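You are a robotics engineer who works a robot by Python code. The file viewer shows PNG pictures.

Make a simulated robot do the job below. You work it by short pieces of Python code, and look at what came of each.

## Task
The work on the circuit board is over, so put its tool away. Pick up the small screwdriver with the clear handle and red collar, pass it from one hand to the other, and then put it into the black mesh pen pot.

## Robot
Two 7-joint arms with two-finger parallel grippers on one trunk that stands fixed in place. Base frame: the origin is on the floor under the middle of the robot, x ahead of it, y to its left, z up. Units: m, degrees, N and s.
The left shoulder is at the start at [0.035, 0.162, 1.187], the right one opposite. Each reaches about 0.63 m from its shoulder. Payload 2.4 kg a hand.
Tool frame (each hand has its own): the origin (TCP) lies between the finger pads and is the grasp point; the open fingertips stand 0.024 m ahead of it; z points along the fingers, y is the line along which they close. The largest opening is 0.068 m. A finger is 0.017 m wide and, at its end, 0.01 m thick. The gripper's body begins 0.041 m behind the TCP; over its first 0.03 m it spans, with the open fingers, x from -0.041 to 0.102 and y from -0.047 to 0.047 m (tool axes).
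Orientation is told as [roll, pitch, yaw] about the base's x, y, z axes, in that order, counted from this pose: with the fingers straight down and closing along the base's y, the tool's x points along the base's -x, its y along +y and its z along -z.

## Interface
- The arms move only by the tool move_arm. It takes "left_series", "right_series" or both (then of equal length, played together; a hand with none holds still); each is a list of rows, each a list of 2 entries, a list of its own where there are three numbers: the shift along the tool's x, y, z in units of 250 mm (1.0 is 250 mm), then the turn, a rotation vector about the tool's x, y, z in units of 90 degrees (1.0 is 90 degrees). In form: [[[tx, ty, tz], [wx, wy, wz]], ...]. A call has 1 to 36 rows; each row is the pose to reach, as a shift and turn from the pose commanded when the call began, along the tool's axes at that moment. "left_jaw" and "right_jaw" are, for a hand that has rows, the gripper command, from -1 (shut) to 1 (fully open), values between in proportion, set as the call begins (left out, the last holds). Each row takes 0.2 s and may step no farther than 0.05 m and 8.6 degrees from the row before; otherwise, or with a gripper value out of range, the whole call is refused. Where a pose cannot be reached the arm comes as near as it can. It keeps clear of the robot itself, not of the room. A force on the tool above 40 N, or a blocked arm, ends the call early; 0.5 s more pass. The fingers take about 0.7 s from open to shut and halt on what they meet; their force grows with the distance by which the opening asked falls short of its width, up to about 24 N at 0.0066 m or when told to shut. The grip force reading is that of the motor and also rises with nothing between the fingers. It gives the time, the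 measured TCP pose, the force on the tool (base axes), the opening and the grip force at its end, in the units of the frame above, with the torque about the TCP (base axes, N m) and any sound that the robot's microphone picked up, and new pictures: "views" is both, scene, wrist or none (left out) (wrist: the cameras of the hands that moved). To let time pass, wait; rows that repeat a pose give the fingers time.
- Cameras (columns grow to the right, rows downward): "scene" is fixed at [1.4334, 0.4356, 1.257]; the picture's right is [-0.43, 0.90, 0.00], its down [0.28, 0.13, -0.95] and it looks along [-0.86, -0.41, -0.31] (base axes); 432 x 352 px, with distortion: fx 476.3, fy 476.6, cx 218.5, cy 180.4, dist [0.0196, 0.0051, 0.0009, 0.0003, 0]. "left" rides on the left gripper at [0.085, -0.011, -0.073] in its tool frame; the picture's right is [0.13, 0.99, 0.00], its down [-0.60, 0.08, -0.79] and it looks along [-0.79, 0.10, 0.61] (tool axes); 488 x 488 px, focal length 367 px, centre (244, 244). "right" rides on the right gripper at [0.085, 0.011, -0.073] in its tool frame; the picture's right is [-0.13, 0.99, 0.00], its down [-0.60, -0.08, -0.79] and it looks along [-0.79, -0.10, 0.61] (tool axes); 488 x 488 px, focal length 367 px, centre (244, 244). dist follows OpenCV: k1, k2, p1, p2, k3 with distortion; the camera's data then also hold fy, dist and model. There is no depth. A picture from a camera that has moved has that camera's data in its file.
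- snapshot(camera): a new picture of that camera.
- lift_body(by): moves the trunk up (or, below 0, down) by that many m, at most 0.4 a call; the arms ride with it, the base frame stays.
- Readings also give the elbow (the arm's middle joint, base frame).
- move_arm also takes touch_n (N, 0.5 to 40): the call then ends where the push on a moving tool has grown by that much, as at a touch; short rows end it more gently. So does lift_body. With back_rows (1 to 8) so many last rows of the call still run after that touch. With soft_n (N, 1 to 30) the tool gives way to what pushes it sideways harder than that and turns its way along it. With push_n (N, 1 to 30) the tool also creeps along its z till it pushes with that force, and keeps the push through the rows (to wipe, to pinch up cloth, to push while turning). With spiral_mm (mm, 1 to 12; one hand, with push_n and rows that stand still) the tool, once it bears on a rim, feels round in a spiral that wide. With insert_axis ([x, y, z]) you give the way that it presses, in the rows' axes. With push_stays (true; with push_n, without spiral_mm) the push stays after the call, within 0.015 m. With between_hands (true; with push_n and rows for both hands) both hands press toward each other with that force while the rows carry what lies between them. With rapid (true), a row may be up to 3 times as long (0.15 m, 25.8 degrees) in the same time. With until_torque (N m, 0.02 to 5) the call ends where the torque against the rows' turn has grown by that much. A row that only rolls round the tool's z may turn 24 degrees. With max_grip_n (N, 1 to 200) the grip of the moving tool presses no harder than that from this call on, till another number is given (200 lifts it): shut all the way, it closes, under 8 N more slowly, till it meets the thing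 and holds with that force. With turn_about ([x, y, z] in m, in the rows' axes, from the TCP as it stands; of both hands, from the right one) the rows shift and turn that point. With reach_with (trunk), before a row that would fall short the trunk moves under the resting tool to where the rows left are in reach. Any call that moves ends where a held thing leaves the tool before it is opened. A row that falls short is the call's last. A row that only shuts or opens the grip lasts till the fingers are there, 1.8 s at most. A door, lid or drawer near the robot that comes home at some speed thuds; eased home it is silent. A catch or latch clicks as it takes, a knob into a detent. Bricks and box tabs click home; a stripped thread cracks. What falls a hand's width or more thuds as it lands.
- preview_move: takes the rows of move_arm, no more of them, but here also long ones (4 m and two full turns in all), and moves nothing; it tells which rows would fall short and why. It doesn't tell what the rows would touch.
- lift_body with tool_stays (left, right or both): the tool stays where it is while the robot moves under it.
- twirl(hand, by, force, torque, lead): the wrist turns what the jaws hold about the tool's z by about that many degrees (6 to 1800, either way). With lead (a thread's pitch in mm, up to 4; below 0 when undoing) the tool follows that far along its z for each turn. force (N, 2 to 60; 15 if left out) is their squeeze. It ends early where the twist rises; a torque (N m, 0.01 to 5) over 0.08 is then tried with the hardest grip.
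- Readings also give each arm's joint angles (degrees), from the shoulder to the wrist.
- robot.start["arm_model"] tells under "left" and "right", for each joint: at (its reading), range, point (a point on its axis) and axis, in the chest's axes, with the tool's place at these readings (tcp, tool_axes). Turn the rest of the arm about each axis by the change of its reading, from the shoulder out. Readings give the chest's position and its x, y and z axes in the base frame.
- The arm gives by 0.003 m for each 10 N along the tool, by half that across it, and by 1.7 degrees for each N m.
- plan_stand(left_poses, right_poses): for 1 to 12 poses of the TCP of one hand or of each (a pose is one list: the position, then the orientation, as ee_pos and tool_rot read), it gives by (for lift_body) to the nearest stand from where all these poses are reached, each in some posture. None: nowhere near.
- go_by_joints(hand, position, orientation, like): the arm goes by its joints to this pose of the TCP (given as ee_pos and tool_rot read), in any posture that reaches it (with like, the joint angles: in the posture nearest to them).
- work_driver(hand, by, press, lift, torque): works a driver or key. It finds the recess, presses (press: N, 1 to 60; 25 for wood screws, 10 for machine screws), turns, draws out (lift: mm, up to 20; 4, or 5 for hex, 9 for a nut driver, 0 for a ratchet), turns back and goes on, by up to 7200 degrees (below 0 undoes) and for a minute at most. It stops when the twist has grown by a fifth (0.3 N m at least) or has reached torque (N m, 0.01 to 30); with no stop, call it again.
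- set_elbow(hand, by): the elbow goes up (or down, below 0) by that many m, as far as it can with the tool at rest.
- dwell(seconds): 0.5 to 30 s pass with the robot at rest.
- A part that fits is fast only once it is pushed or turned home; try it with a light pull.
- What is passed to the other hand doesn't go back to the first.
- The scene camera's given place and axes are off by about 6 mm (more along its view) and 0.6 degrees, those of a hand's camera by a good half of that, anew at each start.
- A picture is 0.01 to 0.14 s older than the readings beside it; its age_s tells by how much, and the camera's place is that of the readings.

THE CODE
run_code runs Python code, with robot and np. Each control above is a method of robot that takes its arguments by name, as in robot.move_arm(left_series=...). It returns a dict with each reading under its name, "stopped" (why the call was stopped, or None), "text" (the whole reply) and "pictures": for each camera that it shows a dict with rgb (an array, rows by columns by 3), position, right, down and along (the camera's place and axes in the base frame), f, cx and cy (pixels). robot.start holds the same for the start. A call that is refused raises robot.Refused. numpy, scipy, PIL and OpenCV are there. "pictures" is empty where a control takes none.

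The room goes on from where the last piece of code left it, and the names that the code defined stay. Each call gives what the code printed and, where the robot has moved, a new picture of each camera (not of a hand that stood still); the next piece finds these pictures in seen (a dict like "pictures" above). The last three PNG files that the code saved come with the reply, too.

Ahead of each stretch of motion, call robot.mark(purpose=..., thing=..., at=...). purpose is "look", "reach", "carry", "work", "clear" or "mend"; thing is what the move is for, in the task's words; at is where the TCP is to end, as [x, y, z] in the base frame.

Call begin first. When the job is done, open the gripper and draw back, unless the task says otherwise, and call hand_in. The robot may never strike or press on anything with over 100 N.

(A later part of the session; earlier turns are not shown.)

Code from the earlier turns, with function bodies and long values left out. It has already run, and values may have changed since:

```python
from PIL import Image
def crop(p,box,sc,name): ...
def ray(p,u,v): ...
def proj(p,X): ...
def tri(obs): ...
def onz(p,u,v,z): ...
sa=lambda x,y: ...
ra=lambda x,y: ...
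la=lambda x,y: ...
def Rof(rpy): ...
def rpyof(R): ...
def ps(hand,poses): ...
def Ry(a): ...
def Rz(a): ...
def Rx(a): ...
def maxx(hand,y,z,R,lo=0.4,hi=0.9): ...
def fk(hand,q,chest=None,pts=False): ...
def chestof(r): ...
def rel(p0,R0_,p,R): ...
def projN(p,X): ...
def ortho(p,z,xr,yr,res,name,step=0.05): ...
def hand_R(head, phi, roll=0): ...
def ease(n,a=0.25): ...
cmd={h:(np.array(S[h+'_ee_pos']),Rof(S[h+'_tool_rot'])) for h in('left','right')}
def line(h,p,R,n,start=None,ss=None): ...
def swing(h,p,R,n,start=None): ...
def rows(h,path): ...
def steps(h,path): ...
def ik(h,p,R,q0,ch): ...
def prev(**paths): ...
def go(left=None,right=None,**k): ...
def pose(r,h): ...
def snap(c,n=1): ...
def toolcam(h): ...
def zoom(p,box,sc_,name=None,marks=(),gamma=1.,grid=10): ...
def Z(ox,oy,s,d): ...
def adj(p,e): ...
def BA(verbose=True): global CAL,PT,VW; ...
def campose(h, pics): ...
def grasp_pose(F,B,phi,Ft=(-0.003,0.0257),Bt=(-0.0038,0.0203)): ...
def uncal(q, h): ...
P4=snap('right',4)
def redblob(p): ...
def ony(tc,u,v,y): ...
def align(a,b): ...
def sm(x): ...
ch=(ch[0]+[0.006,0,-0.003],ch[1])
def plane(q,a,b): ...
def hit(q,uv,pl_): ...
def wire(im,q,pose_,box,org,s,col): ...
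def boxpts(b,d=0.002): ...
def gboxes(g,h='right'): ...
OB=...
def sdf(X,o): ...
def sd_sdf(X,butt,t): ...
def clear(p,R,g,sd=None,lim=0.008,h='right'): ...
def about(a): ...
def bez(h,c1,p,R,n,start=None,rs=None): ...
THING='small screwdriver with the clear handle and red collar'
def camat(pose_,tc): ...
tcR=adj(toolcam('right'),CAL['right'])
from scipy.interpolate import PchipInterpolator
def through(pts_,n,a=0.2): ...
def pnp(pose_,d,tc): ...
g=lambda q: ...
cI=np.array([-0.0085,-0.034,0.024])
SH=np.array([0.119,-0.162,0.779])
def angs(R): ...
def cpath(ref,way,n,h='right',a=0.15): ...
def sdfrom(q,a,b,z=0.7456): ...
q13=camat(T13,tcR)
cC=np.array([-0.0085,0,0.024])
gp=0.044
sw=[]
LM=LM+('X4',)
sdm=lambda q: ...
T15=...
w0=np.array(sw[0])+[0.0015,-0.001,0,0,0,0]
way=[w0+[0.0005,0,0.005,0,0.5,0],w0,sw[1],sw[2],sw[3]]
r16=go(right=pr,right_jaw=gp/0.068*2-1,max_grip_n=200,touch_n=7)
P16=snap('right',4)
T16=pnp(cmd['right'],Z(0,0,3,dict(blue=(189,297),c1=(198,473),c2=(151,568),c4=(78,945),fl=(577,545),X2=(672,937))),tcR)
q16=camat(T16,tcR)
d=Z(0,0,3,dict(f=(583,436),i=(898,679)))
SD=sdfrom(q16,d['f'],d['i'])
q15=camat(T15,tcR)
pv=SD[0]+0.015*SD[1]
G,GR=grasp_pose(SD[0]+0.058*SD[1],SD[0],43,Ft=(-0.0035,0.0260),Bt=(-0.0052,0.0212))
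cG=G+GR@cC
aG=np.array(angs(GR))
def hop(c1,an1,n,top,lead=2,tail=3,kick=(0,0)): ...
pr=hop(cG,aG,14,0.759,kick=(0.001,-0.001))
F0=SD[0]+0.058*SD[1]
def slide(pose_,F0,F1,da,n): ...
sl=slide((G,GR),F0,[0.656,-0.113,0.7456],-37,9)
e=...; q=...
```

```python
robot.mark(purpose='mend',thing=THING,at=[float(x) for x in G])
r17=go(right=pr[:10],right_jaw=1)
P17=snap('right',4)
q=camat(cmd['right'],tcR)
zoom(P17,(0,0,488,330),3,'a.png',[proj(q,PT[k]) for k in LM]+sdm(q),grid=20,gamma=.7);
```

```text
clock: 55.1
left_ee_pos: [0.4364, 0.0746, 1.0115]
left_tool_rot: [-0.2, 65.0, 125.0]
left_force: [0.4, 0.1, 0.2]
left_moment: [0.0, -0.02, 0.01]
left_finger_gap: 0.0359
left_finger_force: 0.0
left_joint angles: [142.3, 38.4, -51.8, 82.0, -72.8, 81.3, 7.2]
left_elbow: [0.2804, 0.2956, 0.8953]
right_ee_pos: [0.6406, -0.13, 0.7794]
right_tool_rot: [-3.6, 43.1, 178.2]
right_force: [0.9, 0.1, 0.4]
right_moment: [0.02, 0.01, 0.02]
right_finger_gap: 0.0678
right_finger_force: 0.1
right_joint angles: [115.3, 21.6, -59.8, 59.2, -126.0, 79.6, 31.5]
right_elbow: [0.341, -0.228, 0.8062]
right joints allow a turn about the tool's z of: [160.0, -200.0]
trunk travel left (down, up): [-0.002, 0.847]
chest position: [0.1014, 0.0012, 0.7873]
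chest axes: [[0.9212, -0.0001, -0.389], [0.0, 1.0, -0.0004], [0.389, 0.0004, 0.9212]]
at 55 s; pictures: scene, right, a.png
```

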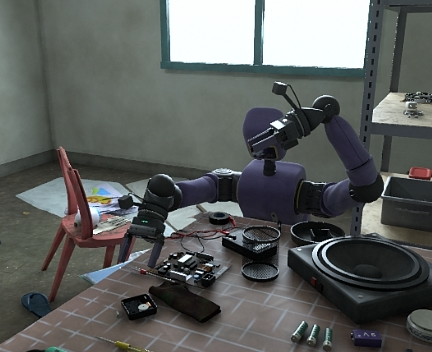

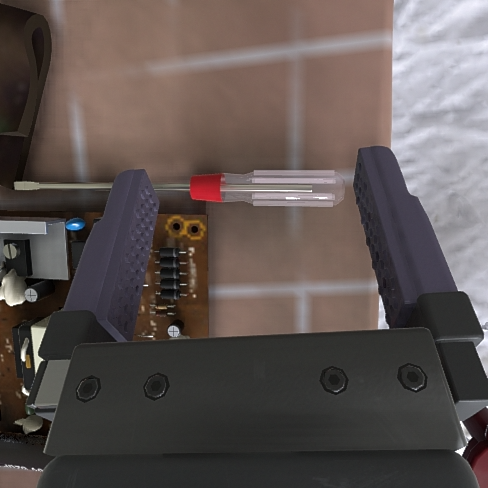

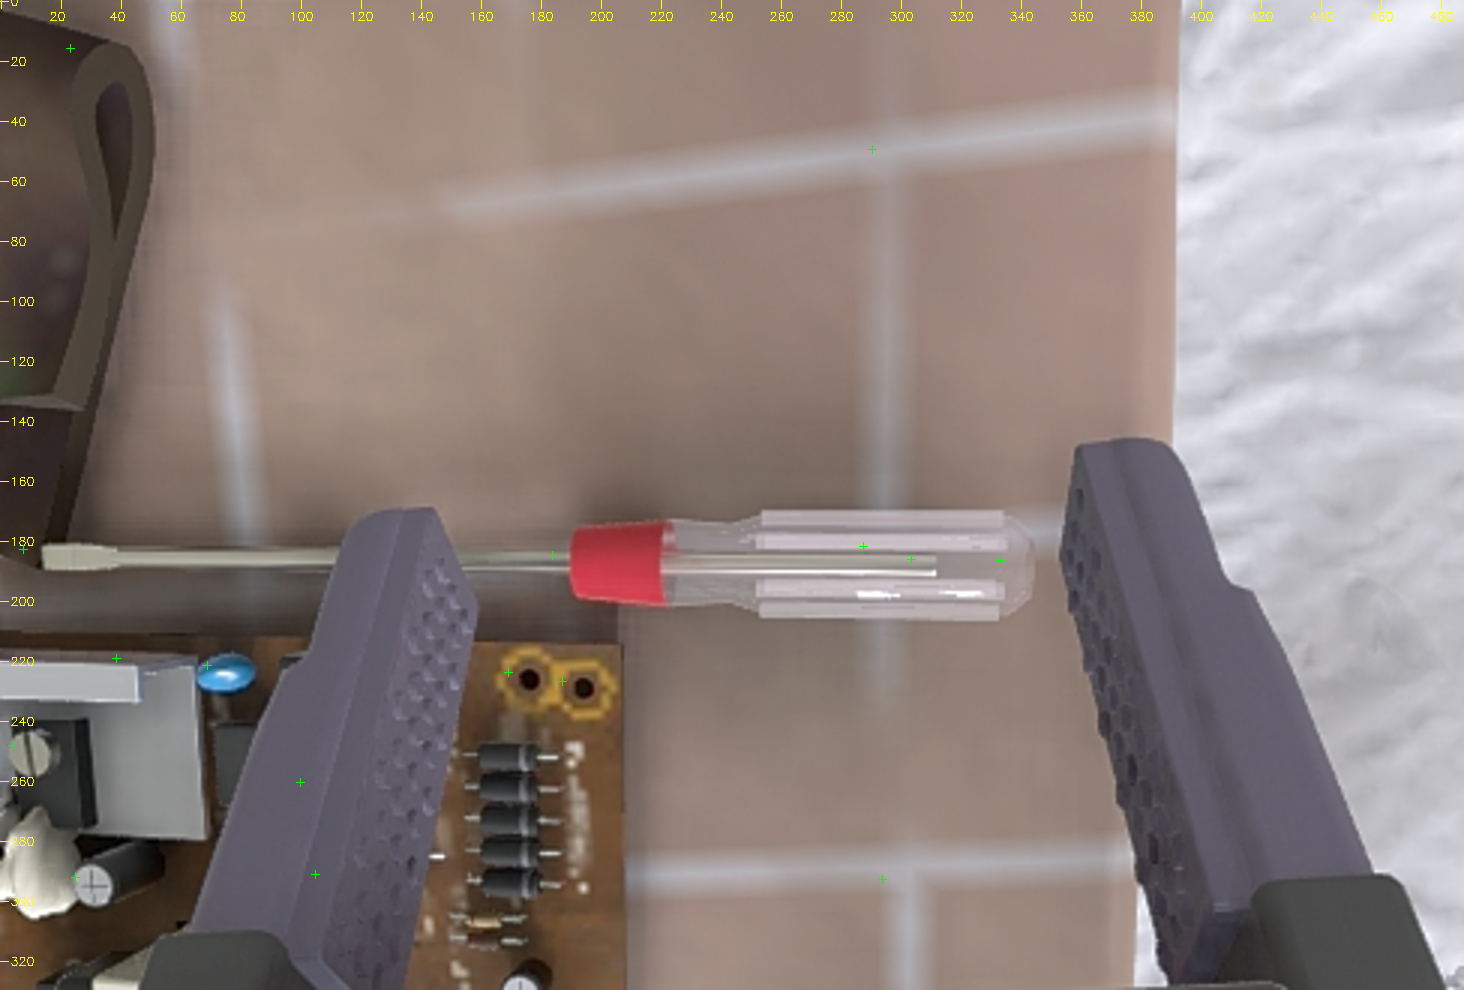

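```python
T17=pnp(cmd['right'],Z(0,0,3,dict(blue=(226,673),rA=(583,687),rB=(529,679),screw=(31,752),c5=(93,885),X2=(907,866),X4=(892,150))),tcR)
q17=camat(T17,tcR);d=Z(0,0,3,dict(f=(575,562),i=(936,566)));SD=sdfrom(q17,d['f'],d['i'],0.746)
cmd['right']=T17
G,GR=grasp_pose(SD[0]+0.058*SD[1],SD[0],43,Ft=(-0.0035,0.0260),Bt=(-0.005,0.0212))
print(clear(G,GR,.068,SD))
r18=go(right=bez('right',G+[-0.001,0,0.008],G,GR,5),touch_n=5)
P18=snap('right',2);print(redblob(P18),redblob(P4))
b=redblob(P18)
if not r18['stopped'] and abs(b[0]-185)<7 and abs(b[1]-187.5)<4:
    r19=go(right=[cmd['right']]*2,right_jaw=-1,max_grip_n=4)
P19=snap('right',2);print(redblob(P19))
Image.fromarray(np.vstack([zoom(x,(0,130,400,250),4,None,gamma=.7,grid=20) for x in(P18,P19)])).save('b.png')
```

```text
pnp [ 0.0005  0.003  -0.0004] [-0.0839 -0.0126 -0.3566] 9.070681553317854
face [ 0.6552 -0.1033  0.746 ] butt [ 0.6506 -0.1611  0.746 ] tip [ 0.6613 -0.0265  0.746 ] a 85.46340865423923 0.04682404817275723
[ 0.6399 -0.133   0.7662  2.4333  3.6221]
{'FL-pcb': 4.1, 'FL-table': 4.3, 'FL-SD': 0.8, 'FR-table': 0.9, 'FR-SD': 4.7}
clock: 56.4
left_ee_pos: [0.4363, 0.0745, 1.0115]
left_tool_rot: [-0.2, 65.0, 125.0]
left_force: [0.0, 0.2, -0.5]
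left_moment: [-0.01, 0.04, 0.01]
left_finger_gap: 0.0359
left_finger_force: 0.1
left_joint angles: [142.3, 38.4, -51.8, 82.0, -72.8, 81.3, 7.2]
left_elbow: [0.2804, 0.2956, 0.8953]
right_ee_pos: [0.6389, -0.1339, 0.7665]
right_tool_rot: [-3.5, 42.9, 177.3]
right_force: [0.1, 0.7, -0.6]
right_moment: [0.01, 0.0, 0.05]
right_finger_gap: 0.0678
right_finger_force: 0.0
right_joint angles: [113.2, 23.4, -60.3, 62.6, -127.0, 79.3, 33.9]
right_elbow: [0.3398, -0.2379, 0.7999]
right joints allow a turn about the tool's z of: [150.0, -210.0]
trunk travel left (down, up): [-0.002, 0.847]
chest position: [0.1015, 0.0011, 0.7873]
chest axes: [[0.9212, -0.0001, -0.389], [0.0, 1.0, -0.0003], [0.389, 0.0003, 0.9212]]
(np.float64(183.82), np.float64(183.58), 1007) (np.float64(184.61), np.float64(187.76), 1007)
clock: 58.2
left_ee_pos: [0.4364, 0.0745, 1.0114]
left_tool_rot: [-0.2, 65.0, 125.0]
left_force: [-0.4, 0.0, -0.3]
left_mean force: [0.02, 0.03, 0.06]
left_moment: [0.04, -0.02, -0.04]
left_finger_gap: 0.0359
left_finger_force: 0.2
left_joint angles: [142.3, 38.4, -51.8, 82.0, -72.8, 81.3, 7.2]
left_elbow: [0.2804, 0.2956, 0.8953]
right_ee_pos: [0.6395, -0.1336, 0.7657]
right_tool_rot: [-3.6, 43.1, 177.2]
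right_force: [0.4, 0.3, 0.1]
right_mean force: [-0.01, 0.18, 0.02]
right_moment: [0.0, 0.0, 0.02]
right_finger_gap: 0.058
right_finger_force: 5.1
right_joint angles: [113.1, 23.5, -60.3, 62.8, -127.1, 79.2, 34.1]
right_elbow: [0.3398, -0.2379, 0.7999]
right joints allow a turn about the tool's z of: [150.0, -210.0]
trunk travel left (down, up): [-0.002, 0.847]
chest position: [0.1015, 0.0011, 0.7873]
chest axes: [[0.9212, -0.0001, -0.3891], [0.0, 1.0, -0.0003], [0.3891, 0.0003, 0.9212]]
(np.float64(185.53), np.float64(185.73), 992)
at 58 s; pictures: scene, right, b.png
```

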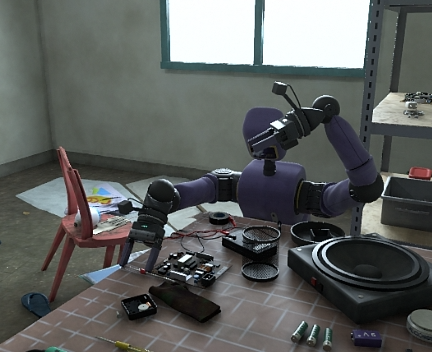

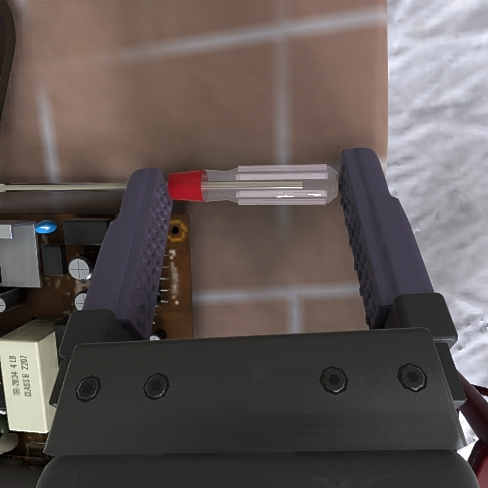

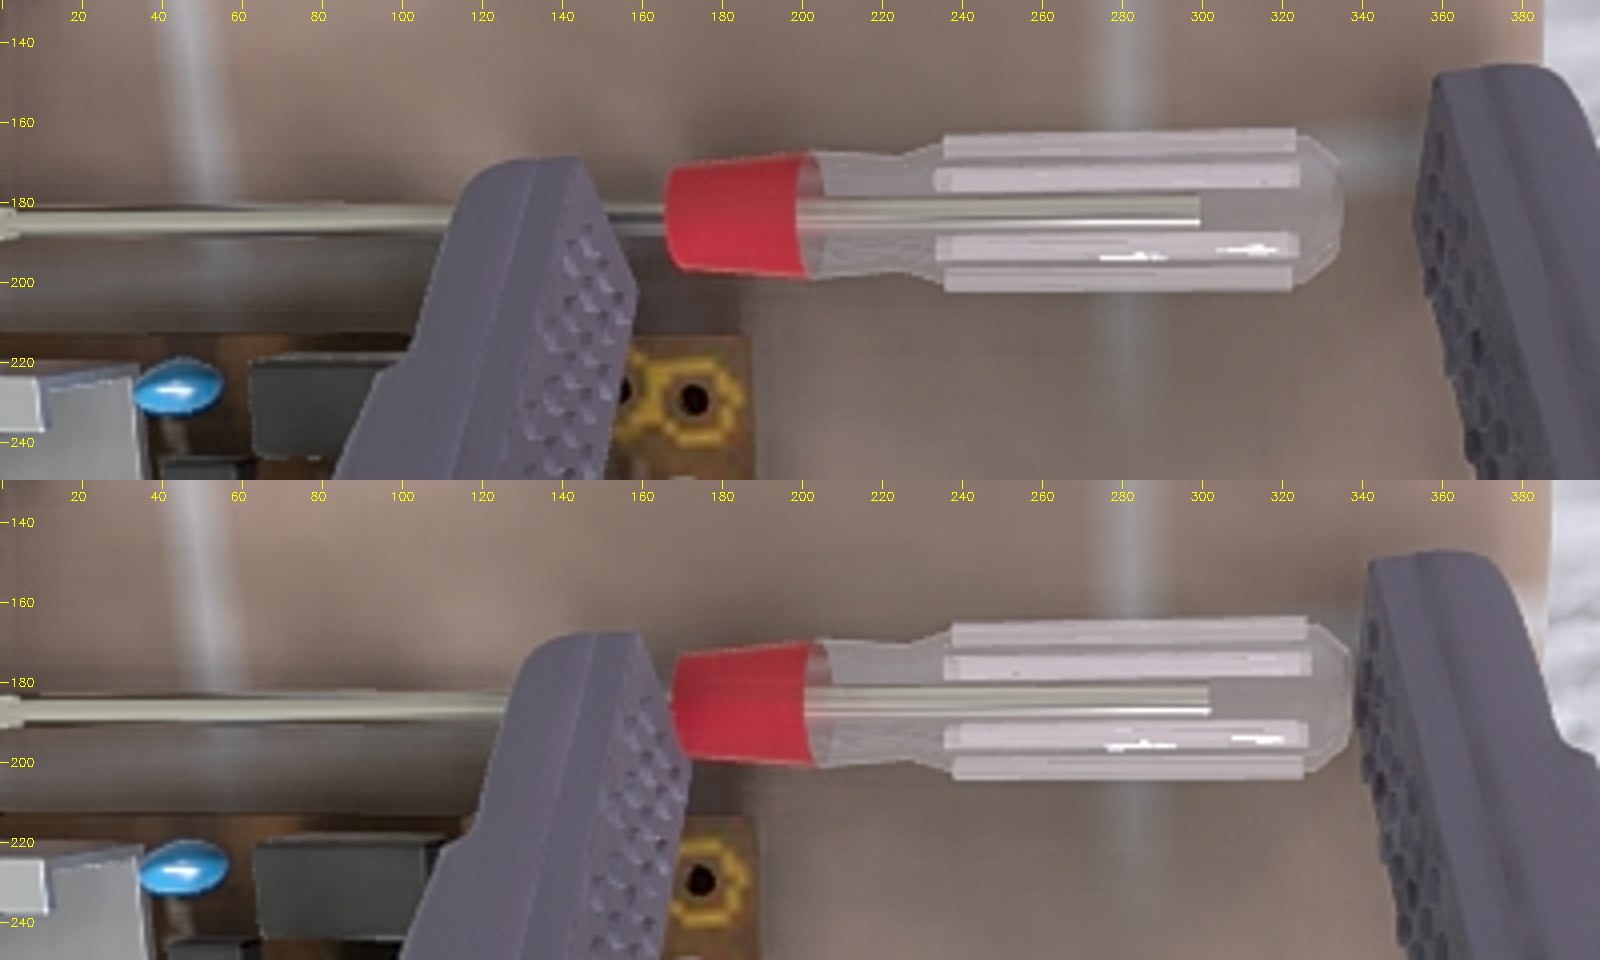

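```python
F0=SD[0]+0.058*SD[1]
sl=slide(cmd['right'],F0,[0.655,-0.113,F0[2]+0.0005],-37,10)
sl=[(p+[0,0,0.0012*min(1,(i+1)/2,(9-i)/2)],R) for i,(p,R) in enumerate(sl)]
robot.mark(purpose='mend',thing=THING,at=[float(x) for x in sl[-1][0]])
r20=go(right=sl)
P20=snap('right',2);print(redblob(P20))
q=camat(cmd['right'],tcR)
zoom(P20,(0,0,488,330),3,'a.png',[proj(q,PT[k]) for k in LM],grid=20,gamma=.7);
```

```text
clock: 61.3
left_ee_pos: [0.4363, 0.075, 1.0114]
left_tool_rot: [-0.1, 65.0, 125.0]
left_force: [-0.3, 0.1, 0.3]
left_moment: [-0.03, 0.01, 0.01]
left_finger_gap: 0.0359
left_finger_force: 0.1
left_joint angles: [142.4, 38.3, -51.8, 81.9, -72.8, 81.4, 7.2]
left_elbow: [0.2789, 0.2934, 0.8968]
right_ee_pos: [0.6247, -0.1279, 0.7663]
right_tool_rot: [-3.4, 42.7, 140.2]
right_force: [-0.7, -0.7, -0.1]
right_moment: [0.01, -0.01, 0.0]
right_finger_gap: 0.058
right_finger_force: 4.4
right_joint angles: [119.4, 10.6, -70.5, 51.7, -139.4, 95.3, 69.7]
right_elbow: [0.3518, -0.1793, 0.818]
right joints allow a turn about the tool's z of: [110.0, -250.0]
trunk travel left (down, up): [-0.002, 0.847]
chest position: [0.1004, 0.0005, 0.7882]
chest axes: [[0.921, -0.0003, -0.3896], [0.0, 1.0, -0.0007], [0.3896, 0.0007, 0.921]]
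(np.float64(185.39), np.float64(185.4), 937)
at 61 s; pictures: scene, right, a.png
```

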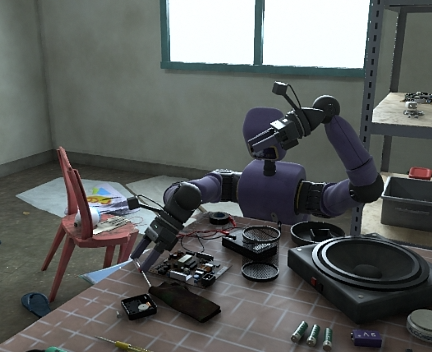

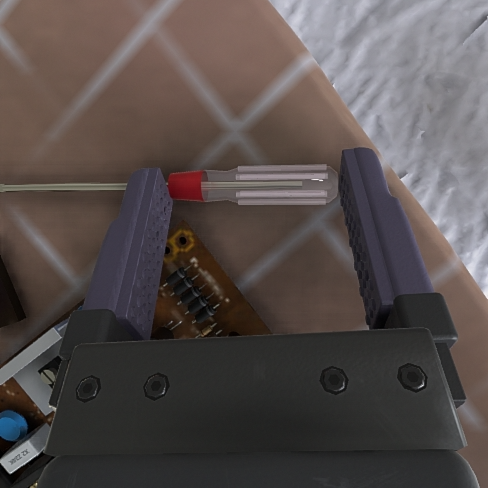

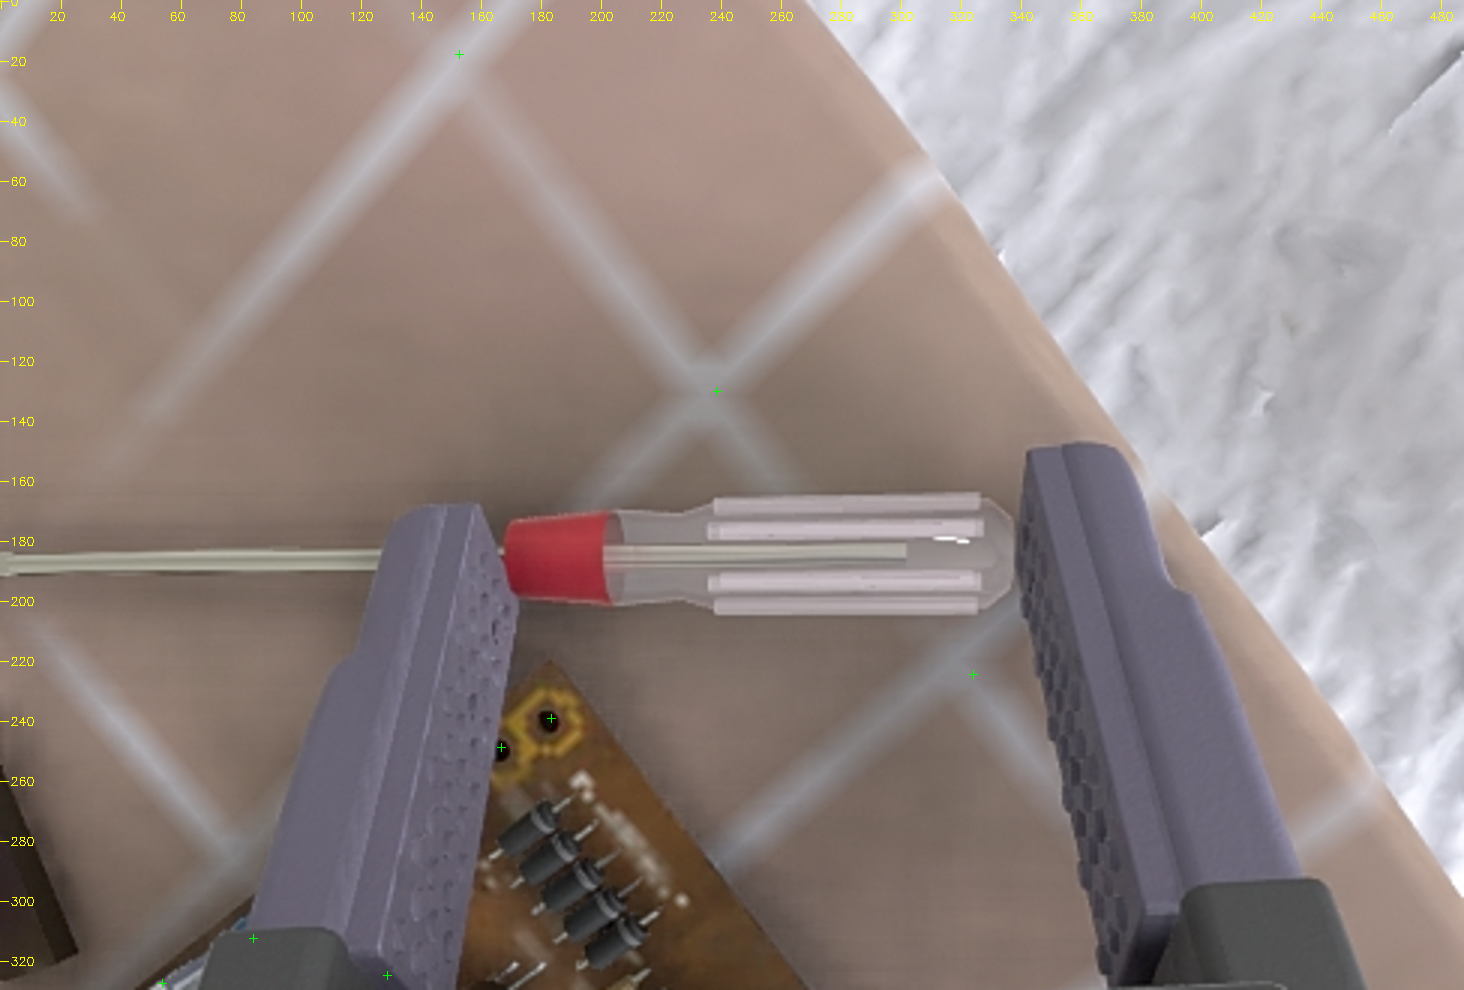

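```python
T20=pnp(cmd['right'],Z(0,0,3,dict(rA=(548,720),rB=(499,750),X1=(706,390),X2=(955,662),X4=(452,68))),tcR)
q20=camat(T20,tcR);d=Z(0,0,3,dict(f=(510,558),i=(906,554)));SD=sdfrom(q20,d['f'],d['i'],0.7462)
cmd['right']=T20
a=np.degrees(np.arctan2(SD[1][1],SD[1][0]));c1=SD[0]+0.014*SD[1];c1[2]=0.764
pr=hop(c1,[a,45,0],17,0.764,lead=2,tail=0,kick=(-0.001,0.001))
print([min(clear(p,R,.068,SD).items(),key=lambda x:x[1],default=None) for p,R in pr],steps('right',pr),prev(right=pr),np.linalg.norm(pr[-1][0]-0.166*pr[-1][1][:,2]-SH))
robot.mark(purpose='mend',thing=THING,at=[float(x) for x in pr[-1][0]])
r21=robot.move_arm(right_series=[[[0,0,0],[0,0,0]]],right_jaw=1,max_grip_n=200);print(r21['right_finger_gap'],r21['clock'])
if r21['right_finger_gap']>0.066:
    r22=go(right=pr)
P22=snap('right',4)
q=camat(cmd['right'],tcR)
zoom(P22,(0,0,488,330),3,'a.png',[proj(q,PT[k]) for k in LM]+sdm(q),grid=20,gamma=.7);
```

```text
pnp [-0.0012 -0.0009  0.0029] [-0.0495 -0.0045 -0.609 ] 3.253384343742738
face [ 0.6555 -0.1131  0.7462] butt [ 0.6166 -0.1561  0.7462] tip [ 0.7072 -0.056   0.7462] a 47.848316963886745 0.04794065758639105
[('FL-SD', 5.5), ('FR-SD', 7.7), None, None, None, None, None, None, None, None, None, None, None, None, None, None, None] (np.float64(0.006098970437534032), np.float64(8.162242972401735)) every row is in reach 0.4461448517663198
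0.0679 61.9
clock: 66.1
left_ee_pos: [0.4363, 0.0742, 1.0115]
left_tool_rot: [-0.2, 65.0, 124.9]
left_force: [-0.2, -0.3, 0.0]
left_moment: [0.05, 0.01, -0.02]
left_finger_gap: 0.0359
left_finger_force: 0.0
left_joint angles: [142.4, 38.3, -51.8, 81.9, -72.8, 81.4, 7.2]
left_elbow: [0.2789, 0.2934, 0.8968]
right_ee_pos: [0.6195, -0.1541, 0.7833]
right_tool_rot: [-0.5, 45.0, -132.2]
right_force: [0.6, -0.7, -0.5]
right_moment: [0.0, -0.03, 0.02]
right_finger_gap: 0.0679
right_finger_force: 0.0
right_joint angles: [115.9, 27.1, -51.7, 43.3, -92.7, 81.2, -33.5]
right_elbow: [0.3342, -0.2489, 0.8112]
right joints allow a turn about the tool's z of: [200.0, -130.0]
trunk travel left (down, up): [-0.002, 0.847]
chest position: [0.1006, -0.001, 0.7885]
chest axes: [[0.921, 0.0, -0.3895], [0.0, 1.0, 0.0], [0.3895, 0.0, 0.921]]
at 66 s; pictures: scene, right, a.png
```

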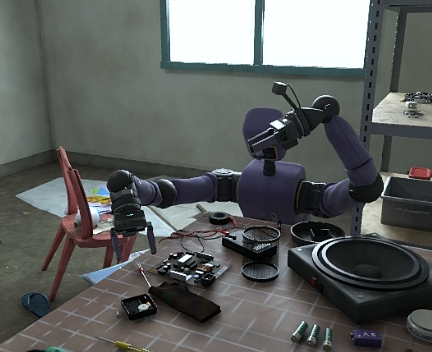

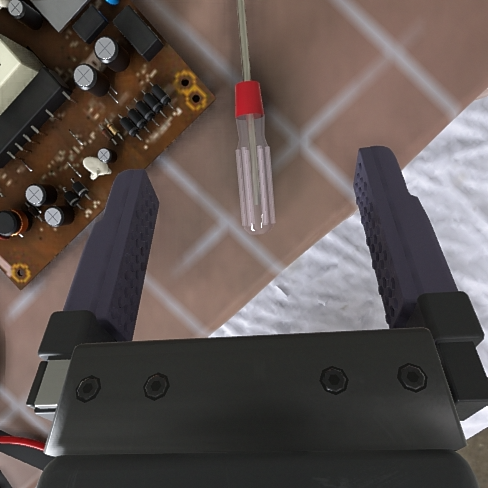

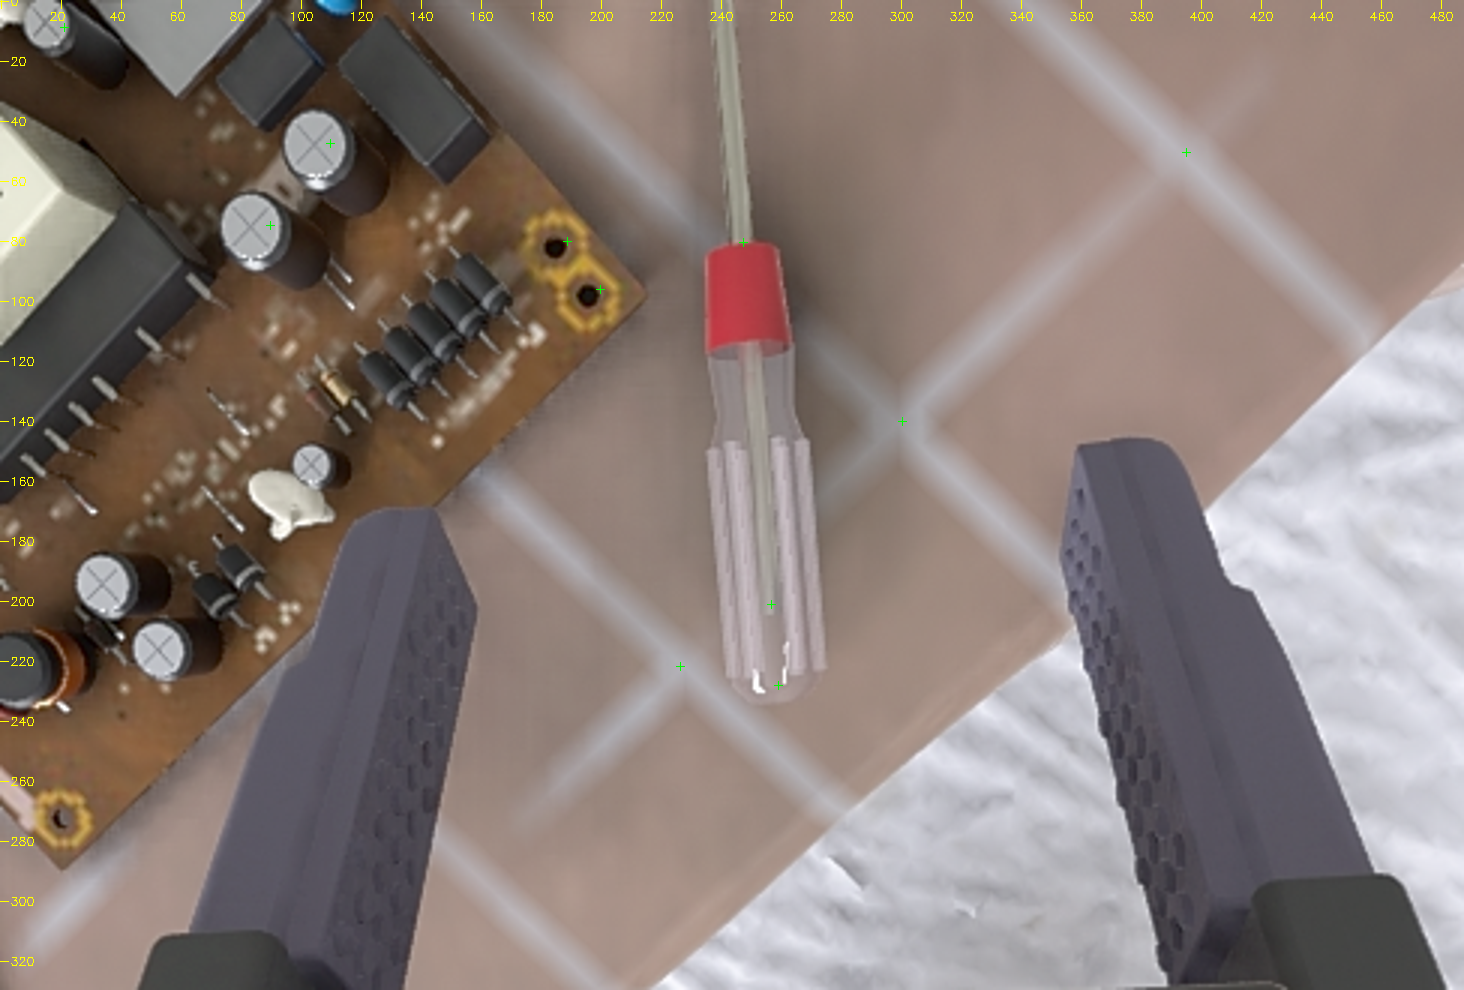

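```python
T22=pnp(cmd['right'],Z(0,0,3,dict(rA=(587,295),rB=(555,247),c1=(315,145),c2=(250,228),c4=(103,583),c3=(158,651),rC=(63,818),c5=(47,18))),tcR)
q22=camat(T22,tcR);d=Z(0,0,3,dict(f=(742,252),i=(769,612)));SD=sdfrom(q22,d['f'],d['i'],0.746)
cmd['right']=T22
a=np.degrees(np.arctan2(SD[1][1],SD[1][0]));c1=SD[0]+0.014*SD[1];c1[2]=0.7402
GR=hand_R(a,44);G=c1-GR@cC
print(clear(G,GR,0.028,SD,0.012),np.linalg.norm(G-0.166*GR[:,2]-SH))
robot.mark(purpose='reach',thing=THING,at=[float(x) for x in G])
r23=go(right=line('right',G,GR,8),right_jaw=0.028/0.068*2-1,touch_n=4)
P23=snap('right',4)
q=camat((G,GR),tcR)
zoom(P23,(150,40,350,260),5,'a.png',sdm(q),grid=20,gamma=.7);
```

```text
pnp [ 0.0024  0.0001 -0.0032] [ 0.064  -0.1713  0.7246] 2.529315925052214
face [ 0.6561 -0.1139  0.746 ] butt [ 0.6175 -0.1573  0.746 ] tip [ 0.7073 -0.0564  0.746 ] a 48.3489316915904 0.045913203822207725
{'FL-table': 0.2, 'FL-SD': 7.2, 'FR-table': 0.2, 'FR-SD': 7.2} 0.4437693532163344
clock: 68.1
left_ee_pos: [0.4363, 0.0742, 1.0115]
left_tool_rot: [-0.2, 65.0, 124.9]
left_force: [-0.8, -0.1, -0.2]
left_moment: [-0.01, 0.01, -0.01]
left_finger_gap: 0.0359
left_finger_force: 0.0
left_joint angles: [142.4, 38.3, -51.8, 81.9, -72.8, 81.4, 7.2]
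left_elbow: [0.2789, 0.2934, 0.8968]
right_ee_pos: [0.6178, -0.1537, 0.7638]
right_tool_rot: [-0.1, 44.1, -132.2]
right_force: [0.1, -0.3, -0.5]
right_moment: [0.02, -0.05, -0.03]
right_finger_gap: 0.028
right_finger_force: 0.0
right_joint angles: [112.1, 29.3, -52.1, 48.8, -93.0, 79.4, -31.6]
right_elbow: [0.3297, -0.2612, 0.7957]
right joints allow a turn about the tool's z of: [200.0, -130.0]
trunk travel left (down, up): [-0.002, 0.847]
chest position: [0.1006, -0.001, 0.7886]
chest axes: [[0.921, 0.0, -0.3895], [0.0, 1.0, 0.0], [0.3895, 0.0, 0.921]]
at 68 s; pictures: scene, right, a.png
```

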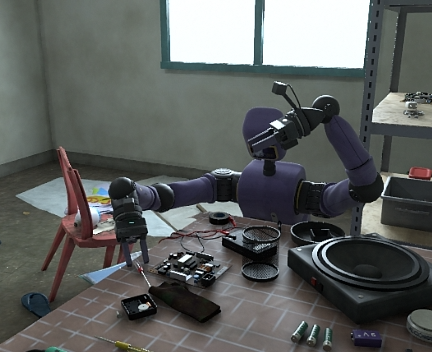

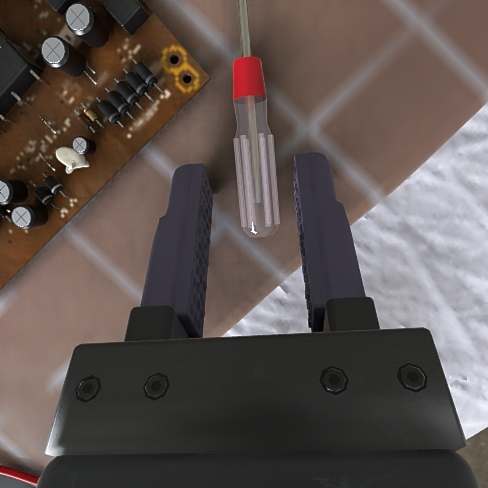

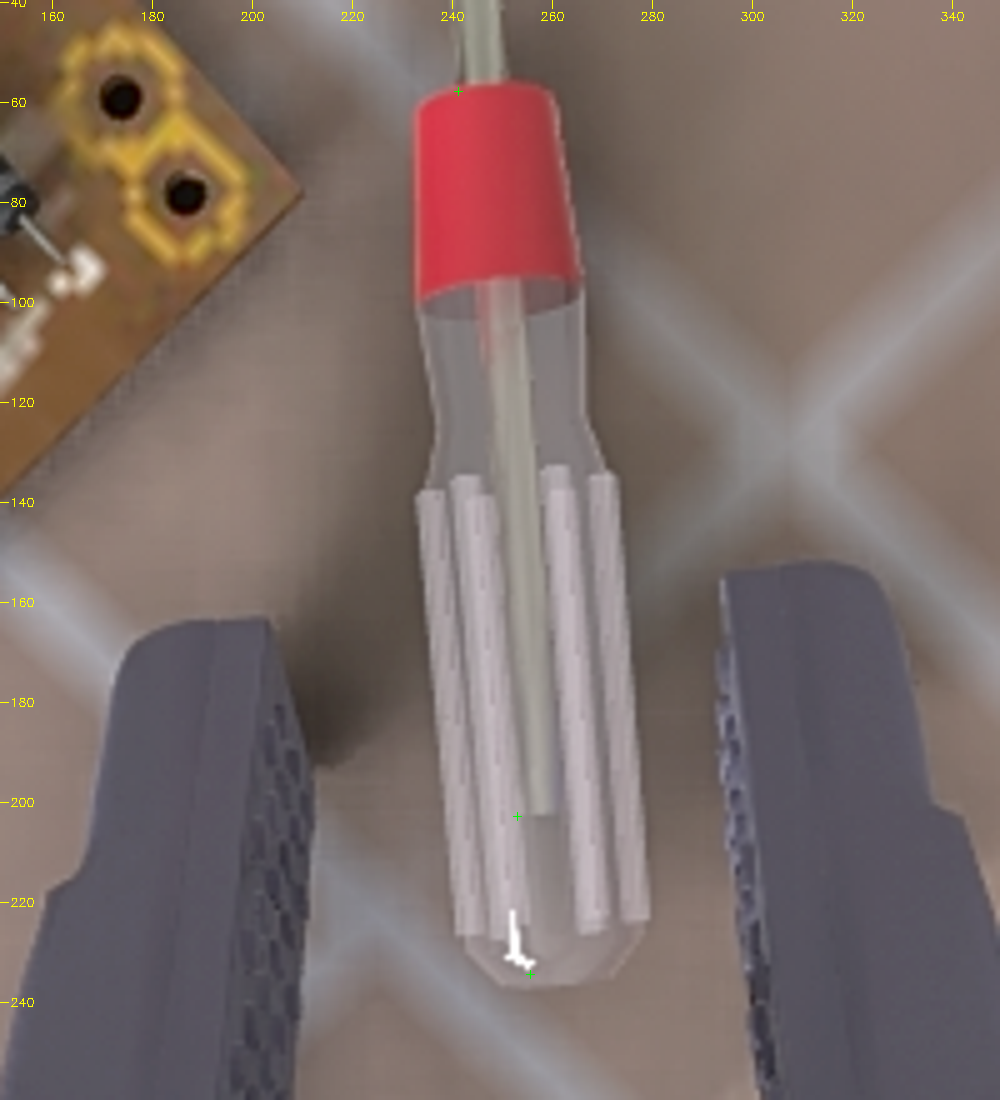

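```python
p,R=cmd['right']
r24=go(right=line('right',p+0.0016*R[:,1]+[0,0,-0.002],R,3,ss=[.4,.75,1]),touch_n=2)
P24=snap('right',4)
zoom(P24,(150,40,350,260),5,'a.png',sdm(q),grid=20,gamma=.7);
```

```text
clock: 69.1
left_ee_pos: [0.4364, 0.0744, 1.0114]
left_tool_rot: [-0.2, 65.0, 125.0]
left_force: [-0.7, 0.9, -0.1]
left_moment: [-0.01, 0.01, -0.04]
left_finger_gap: 0.0359
left_finger_force: 0.0
left_joint angles: [142.4, 38.3, -51.8, 81.8, -72.8, 81.3, 7.1]
left_elbow: [0.2802, 0.2936, 0.8961]
right_ee_pos: [0.618, -0.1542, 0.7636]
right_tool_rot: [-0.3, 44.4, -132.0]
right_force: [-0.6, 0.8, 2.7]
right_moment: [0.01, -0.03, 0.04]
right_finger_gap: 0.0278
right_finger_force: 0.0
right_joint angles: [112.2, 29.2, -52.0, 48.3, -92.8, 79.4, -32.2]
right_elbow: [0.3297, -0.2612, 0.7957]
right joints allow a turn about the tool's z of: [200.0, -130.0]
trunk travel left (down, up): [-0.002, 0.848]
chest position: [0.1002, -0.0008, 0.7886]
chest axes: [[0.9212, -0.0001, -0.389], [0.0, 1.0, -0.0002], [0.389, 0.0002, 0.9212]]
stopped in row 3 (right hand): the force on the tool changed by as much as was asked; the commanded pose now lies on the row's line, as far along as the tool got
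at 69 s; pictures: scene, a.png
```

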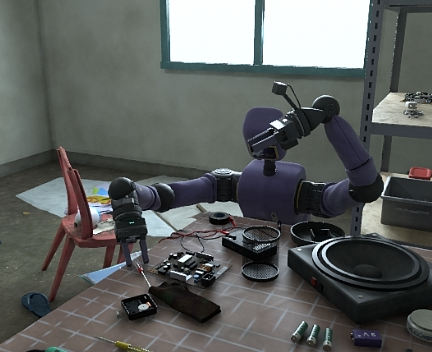

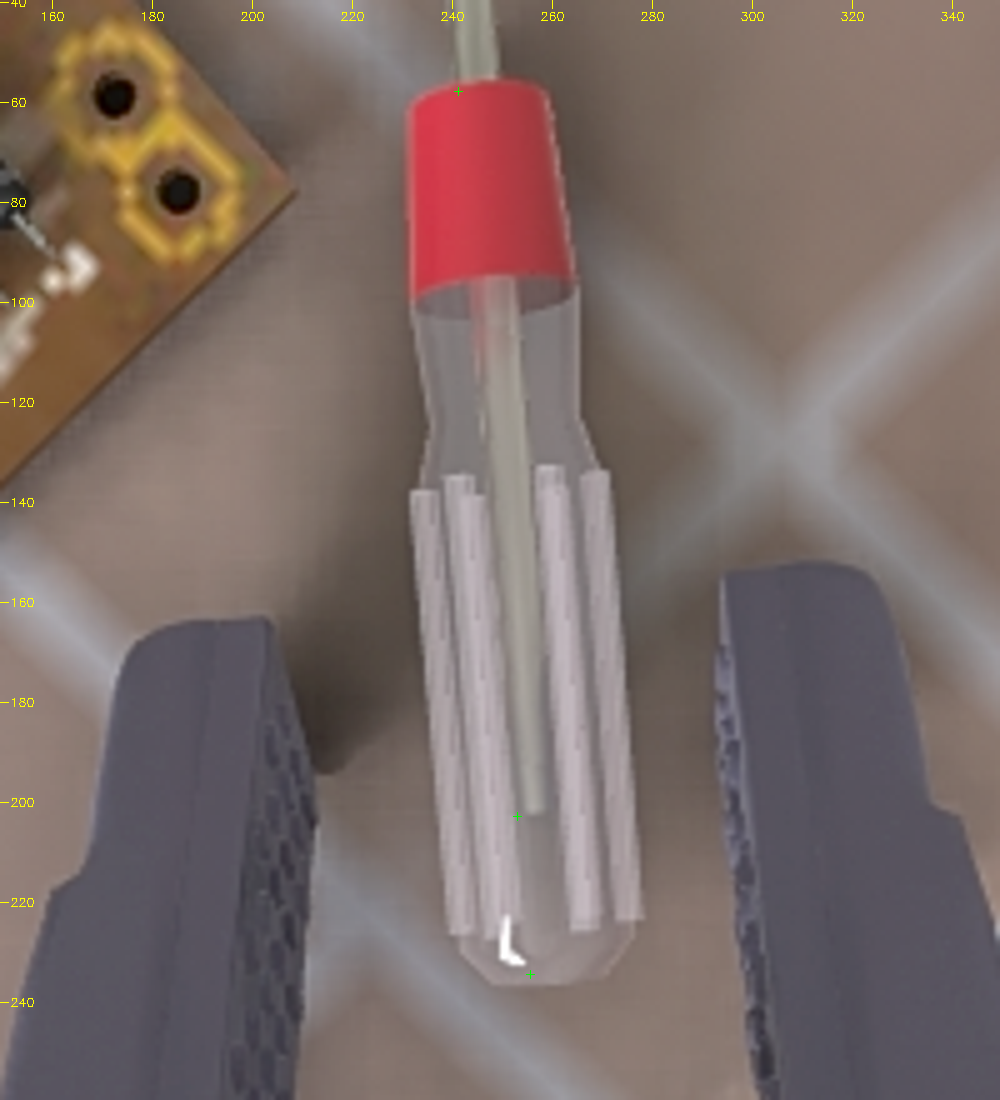

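```python
p,R=cmd['right']
r25=go(right=[(p+[0,0,0.0005],R)]*2,right_jaw=-1,max_grip_n=20)
P25=snap('right',4)
Image.fromarray(np.hstack([zoom(x,(160,0,340,260),4,None,sdm(q),gamma=.7,grid=20) for x in(P24,P25)])).save('a.png')
```

```text
clock: 70.3
left_ee_pos: [0.4361, 0.0743, 1.0116]
left_tool_rot: [-0.2, 65.0, 124.9]
left_force: [0.1, -0.6, -1.0]
left_moment: [0.0, 0.0, 0.03]
left_finger_gap: 0.0359
left_finger_force: 0.1
left_joint angles: [142.4, 38.3, -51.8, 81.9, -72.8, 81.4, 7.2]
left_elbow: [0.2816, 0.2948, 0.8944]
right_ee_pos: [0.6178, -0.1553, 0.7634]
right_tool_rot: [-0.5, 43.9, -132.3]
right_force: [-0.5, 0.1, 1.0]
right_moment: [0.02, 0.0, -0.01]
right_finger_gap: 0.012
right_finger_force: 18.0
right_joint angles: [112.6, 28.9, -52.2, 47.5, -92.9, 79.9, -32.3]
right_elbow: [0.3311, -0.2573, 0.7998]
right joints allow a turn about the tool's z of: [200.0, -130.0]
trunk travel left (down, up): [-0.002, 0.848]
chest position: [0.1005, -0.001, 0.7886]
chest axes: [[0.9211, 0.0, -0.3892], [0.0, 1.0, 0.0], [0.3892, 0.0, 0.9211]]
at 70 s; pictures: scene, right, a.png
```

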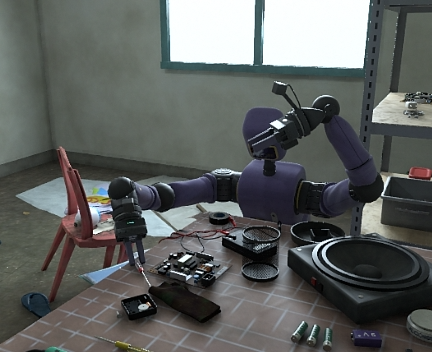

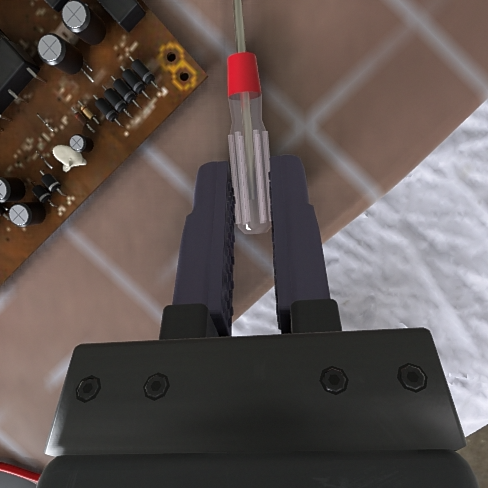

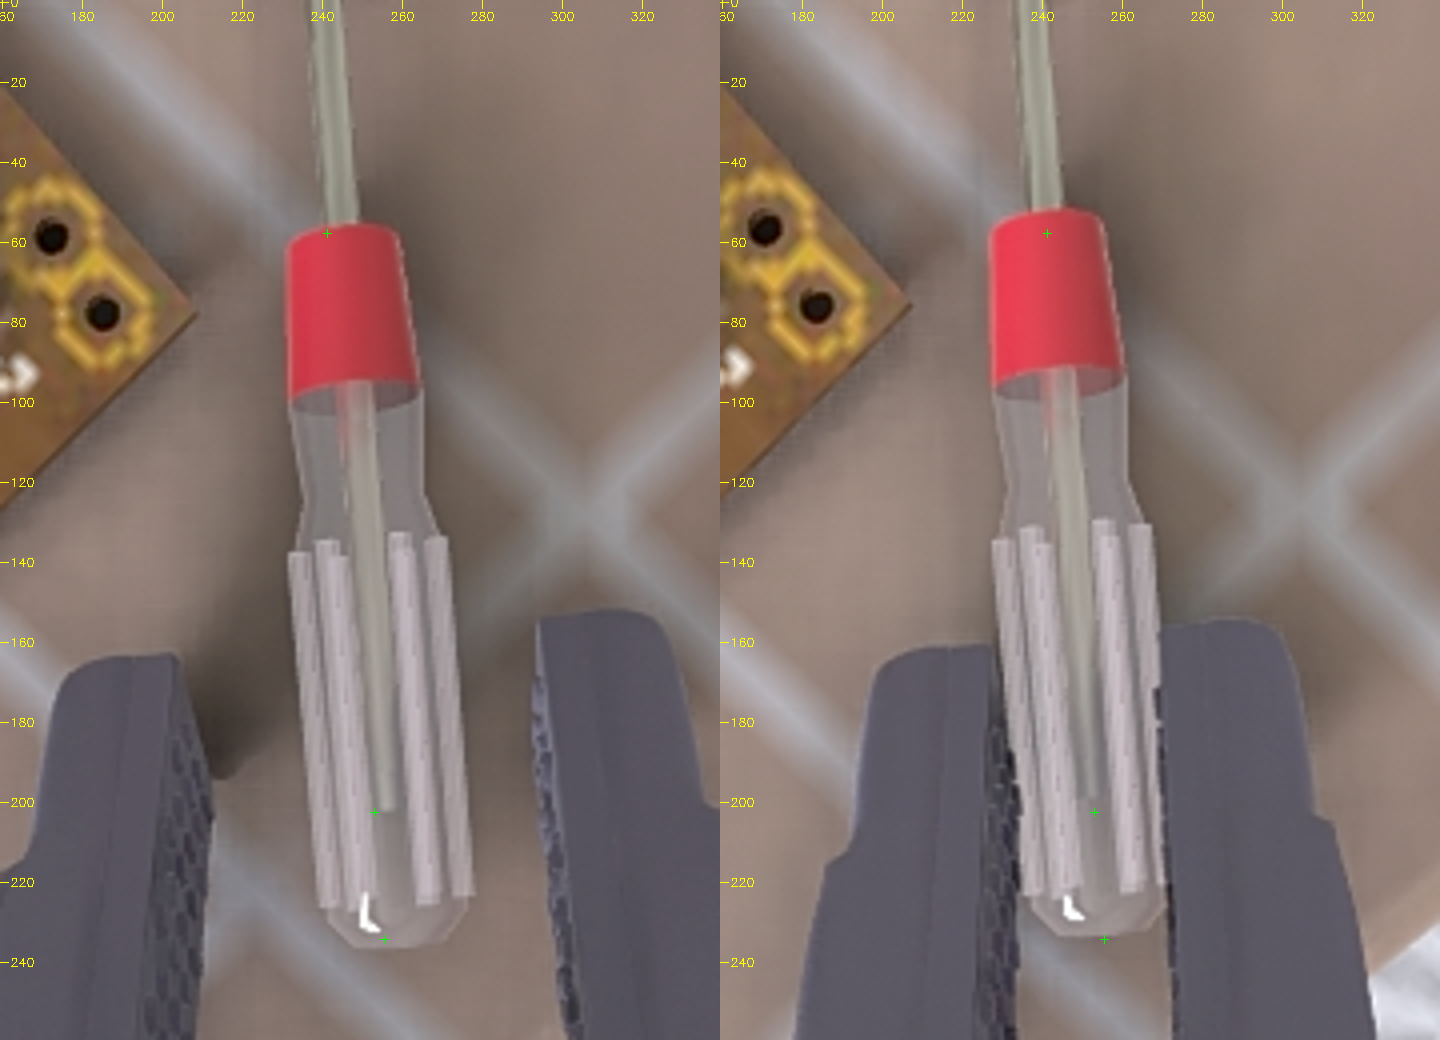

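```python
from scipy.spatial import cKDTree
tR=np.array([np.cos(np.radians(44)),0,np.sin(np.radians(44))]);wR=np.array([tR[2],0,-tR[0]])
ax0=cC+0.006*wR
def onplane(tc,uv,o_,n): o,d=ray(tc,*uv);return o+d*((o_-o)@n)/(d@n)
f_=onplane(tcR,(241,56),ax0,wR);i_=onplane(tcR,(252.3,199),ax0,wR);b_=onplane(tcR,(254.5,233),ax0,wR);print(f_,i_,b_,(f_-ax0)@tR,(i_-ax0)@tR,(b_-ax0)@tR)
BtR=ax0+tR*((f_-ax0)@tR-0.058)
def cloud(p,R,g,h): return {n:np.vstack([boxpts(b,0.001 if n[0]=='F' else 0.004) for b in bs])@R.T+p for n,bs in gboxes(g,h).items()}
def between(a,b,lim=0.03):
    o={}
    for n,X in a.items():
        T=cKDTree(X)
        for m,Y in b.items():
            d=T.query(Y,distance_upper_bound=0.06)[0].min()
            if d<lim:o[n+'/'+m]=round(float(d*1000),1)
    return o
def frame(x,z): return np.stack([x,np.cross(z,x),z],1)
def handover(H,head,lean,psi,pg,tL=0.044,zg=0.010,dip=0):
    B_=Rz(head)@Ry(dip);t=B_[:,0];w=B_@Rx(lean)[:,2];w2=B_@Rx(lean-psi)[:,2]
    RR=frame(tR[0]*t+wR[0]*w,tR[2]*t+wR[2]*w);Rp=H-RR@(BtR+tL*tR)
    c,s=np.cos(np.radians(pg)),np.sin(np.radians(pg));LR=frame(-s*t-c*w2,c*t-s*w2)
    return (Rp,RR),(H-zg*LR[:,2],LR),w2,t
H=np.array([0.525,-0.025,0.975])
for psi in(90,105):
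  for pg in(68,75,82):
    hr,hl,w2,t=handover(H,20,35,psi,pg);print(psi,pg,between(cloud(*hr,.012,'right'),cloud(*hl,.012,'left')),between(cloud(*hr,.024,'right'),cloud(*hl,.012,'left'),.01))
def ringclear(p,R,g):
    X=np.vstack(list(cloud(p,R,g,'left').values()));r=np.linalg.norm(X[:,:2]-[.539,.1195],axis=1)
    return np.sqrt((r-0.0395)**2+np.maximum(X[:,2]-0.833,0)**2).min()-0.002
for pg in(68,75,82):
  for off,lean in((0,0),(0,15),(-0.012,20),(-0.025,25),(-0.03,32)):
    hd=Rz(-30)[:,0];tp=np.array([.539,.1195,0.744])+off*hd;up=np.array([0,0,1.])*np.cos(np.radians(lean))+hd*np.sin(np.radians(lean))
    R=hand_R(-30,pg-lean);p=tp+0.091*up-0.01*R[:,2];print(pg,off,lean,round(ringclear(p,R,.026)*1000,1),end=' | ')
  print()
```

```text
[ 0.0277 -0.      0.0506] [-0.0056 -0.0001  0.0185] [-0.014  -0.0003  0.0103] 0.044485104530340706 -0.0017143976304257412 -0.013463580918636526
90 68 {'FL/FL': 2.5, 'FL/FR': 9.9, 'FL/body': 19.5, 'FL/cam': 24.1, 'FR/FL': 10.7, 'FR/FR': 15.9, 'body/body': 23.5, 'body/cam': 5.7} {'FL/FL': 0.4, 'FL/FR': 8.3, 'body/cam': 5.7}
90 75 {'FL/FL': 5.0, 'FL/FR': 11.9, 'FL/body': 24.5, 'FR/FL': 10.7, 'FR/FR': 15.9, 'body/body': 28.3, 'body/cam': 9.6} {'FL/FL': 3.4, 'body/cam': 9.6}
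90 82 {'FL/FL': 7.4, 'FL/FR': 13.6, 'FL/body': 28.9, 'FR/FL': 10.4, 'FR/FR': 15.7, 'body/cam': 18.7} {'FL/FL': 6.5}
105 68 {'FL/FL': 3.2, 'FL/FR': 12.9, 'FL/body': 22.0, 'FR/FL': 11.3, 'FR/FR': 15.0, 'body/cam': 14.7} {'FL/FL': 1.1}
105 75 {'FL/FL': 5.5, 'FL/FR': 14.9, 'FL/body': 26.7, 'FR/FL': 11.2, 'FR/FR': 14.9, 'body/cam': 21.4} {'FL/FL': 4.0}
105 82 {'FL/FL': 7.6, 'FL/FR': 15.7, 'FL/body': 30.0, 'FR/FL': 10.8, 'FR/FR': 14.1} {'FL/FL': 6.8}
68 0 0 2.6 | 68 0 15 -2.0 | 68 -0.012 20 -2.0 | 68 -0.025 25 0.3 | 68 -0.03 32 -2.0 | 
75 0 0 -0.7 | 75 0 15 -2.0 | 75 -0.012 20 -2.0 | 75 -0.025 25 -0.0 | 75 -0.03 32 -1.9 | 
82 0 0 -2.0 | 82 0 15 -2.0 | 82 -0.012 20 -2.0 | 82 -0.025 25 -0.2 | 82 -0.03 32 -2.0 |
at 70 s; pictures: none, as the robot has not moved
```

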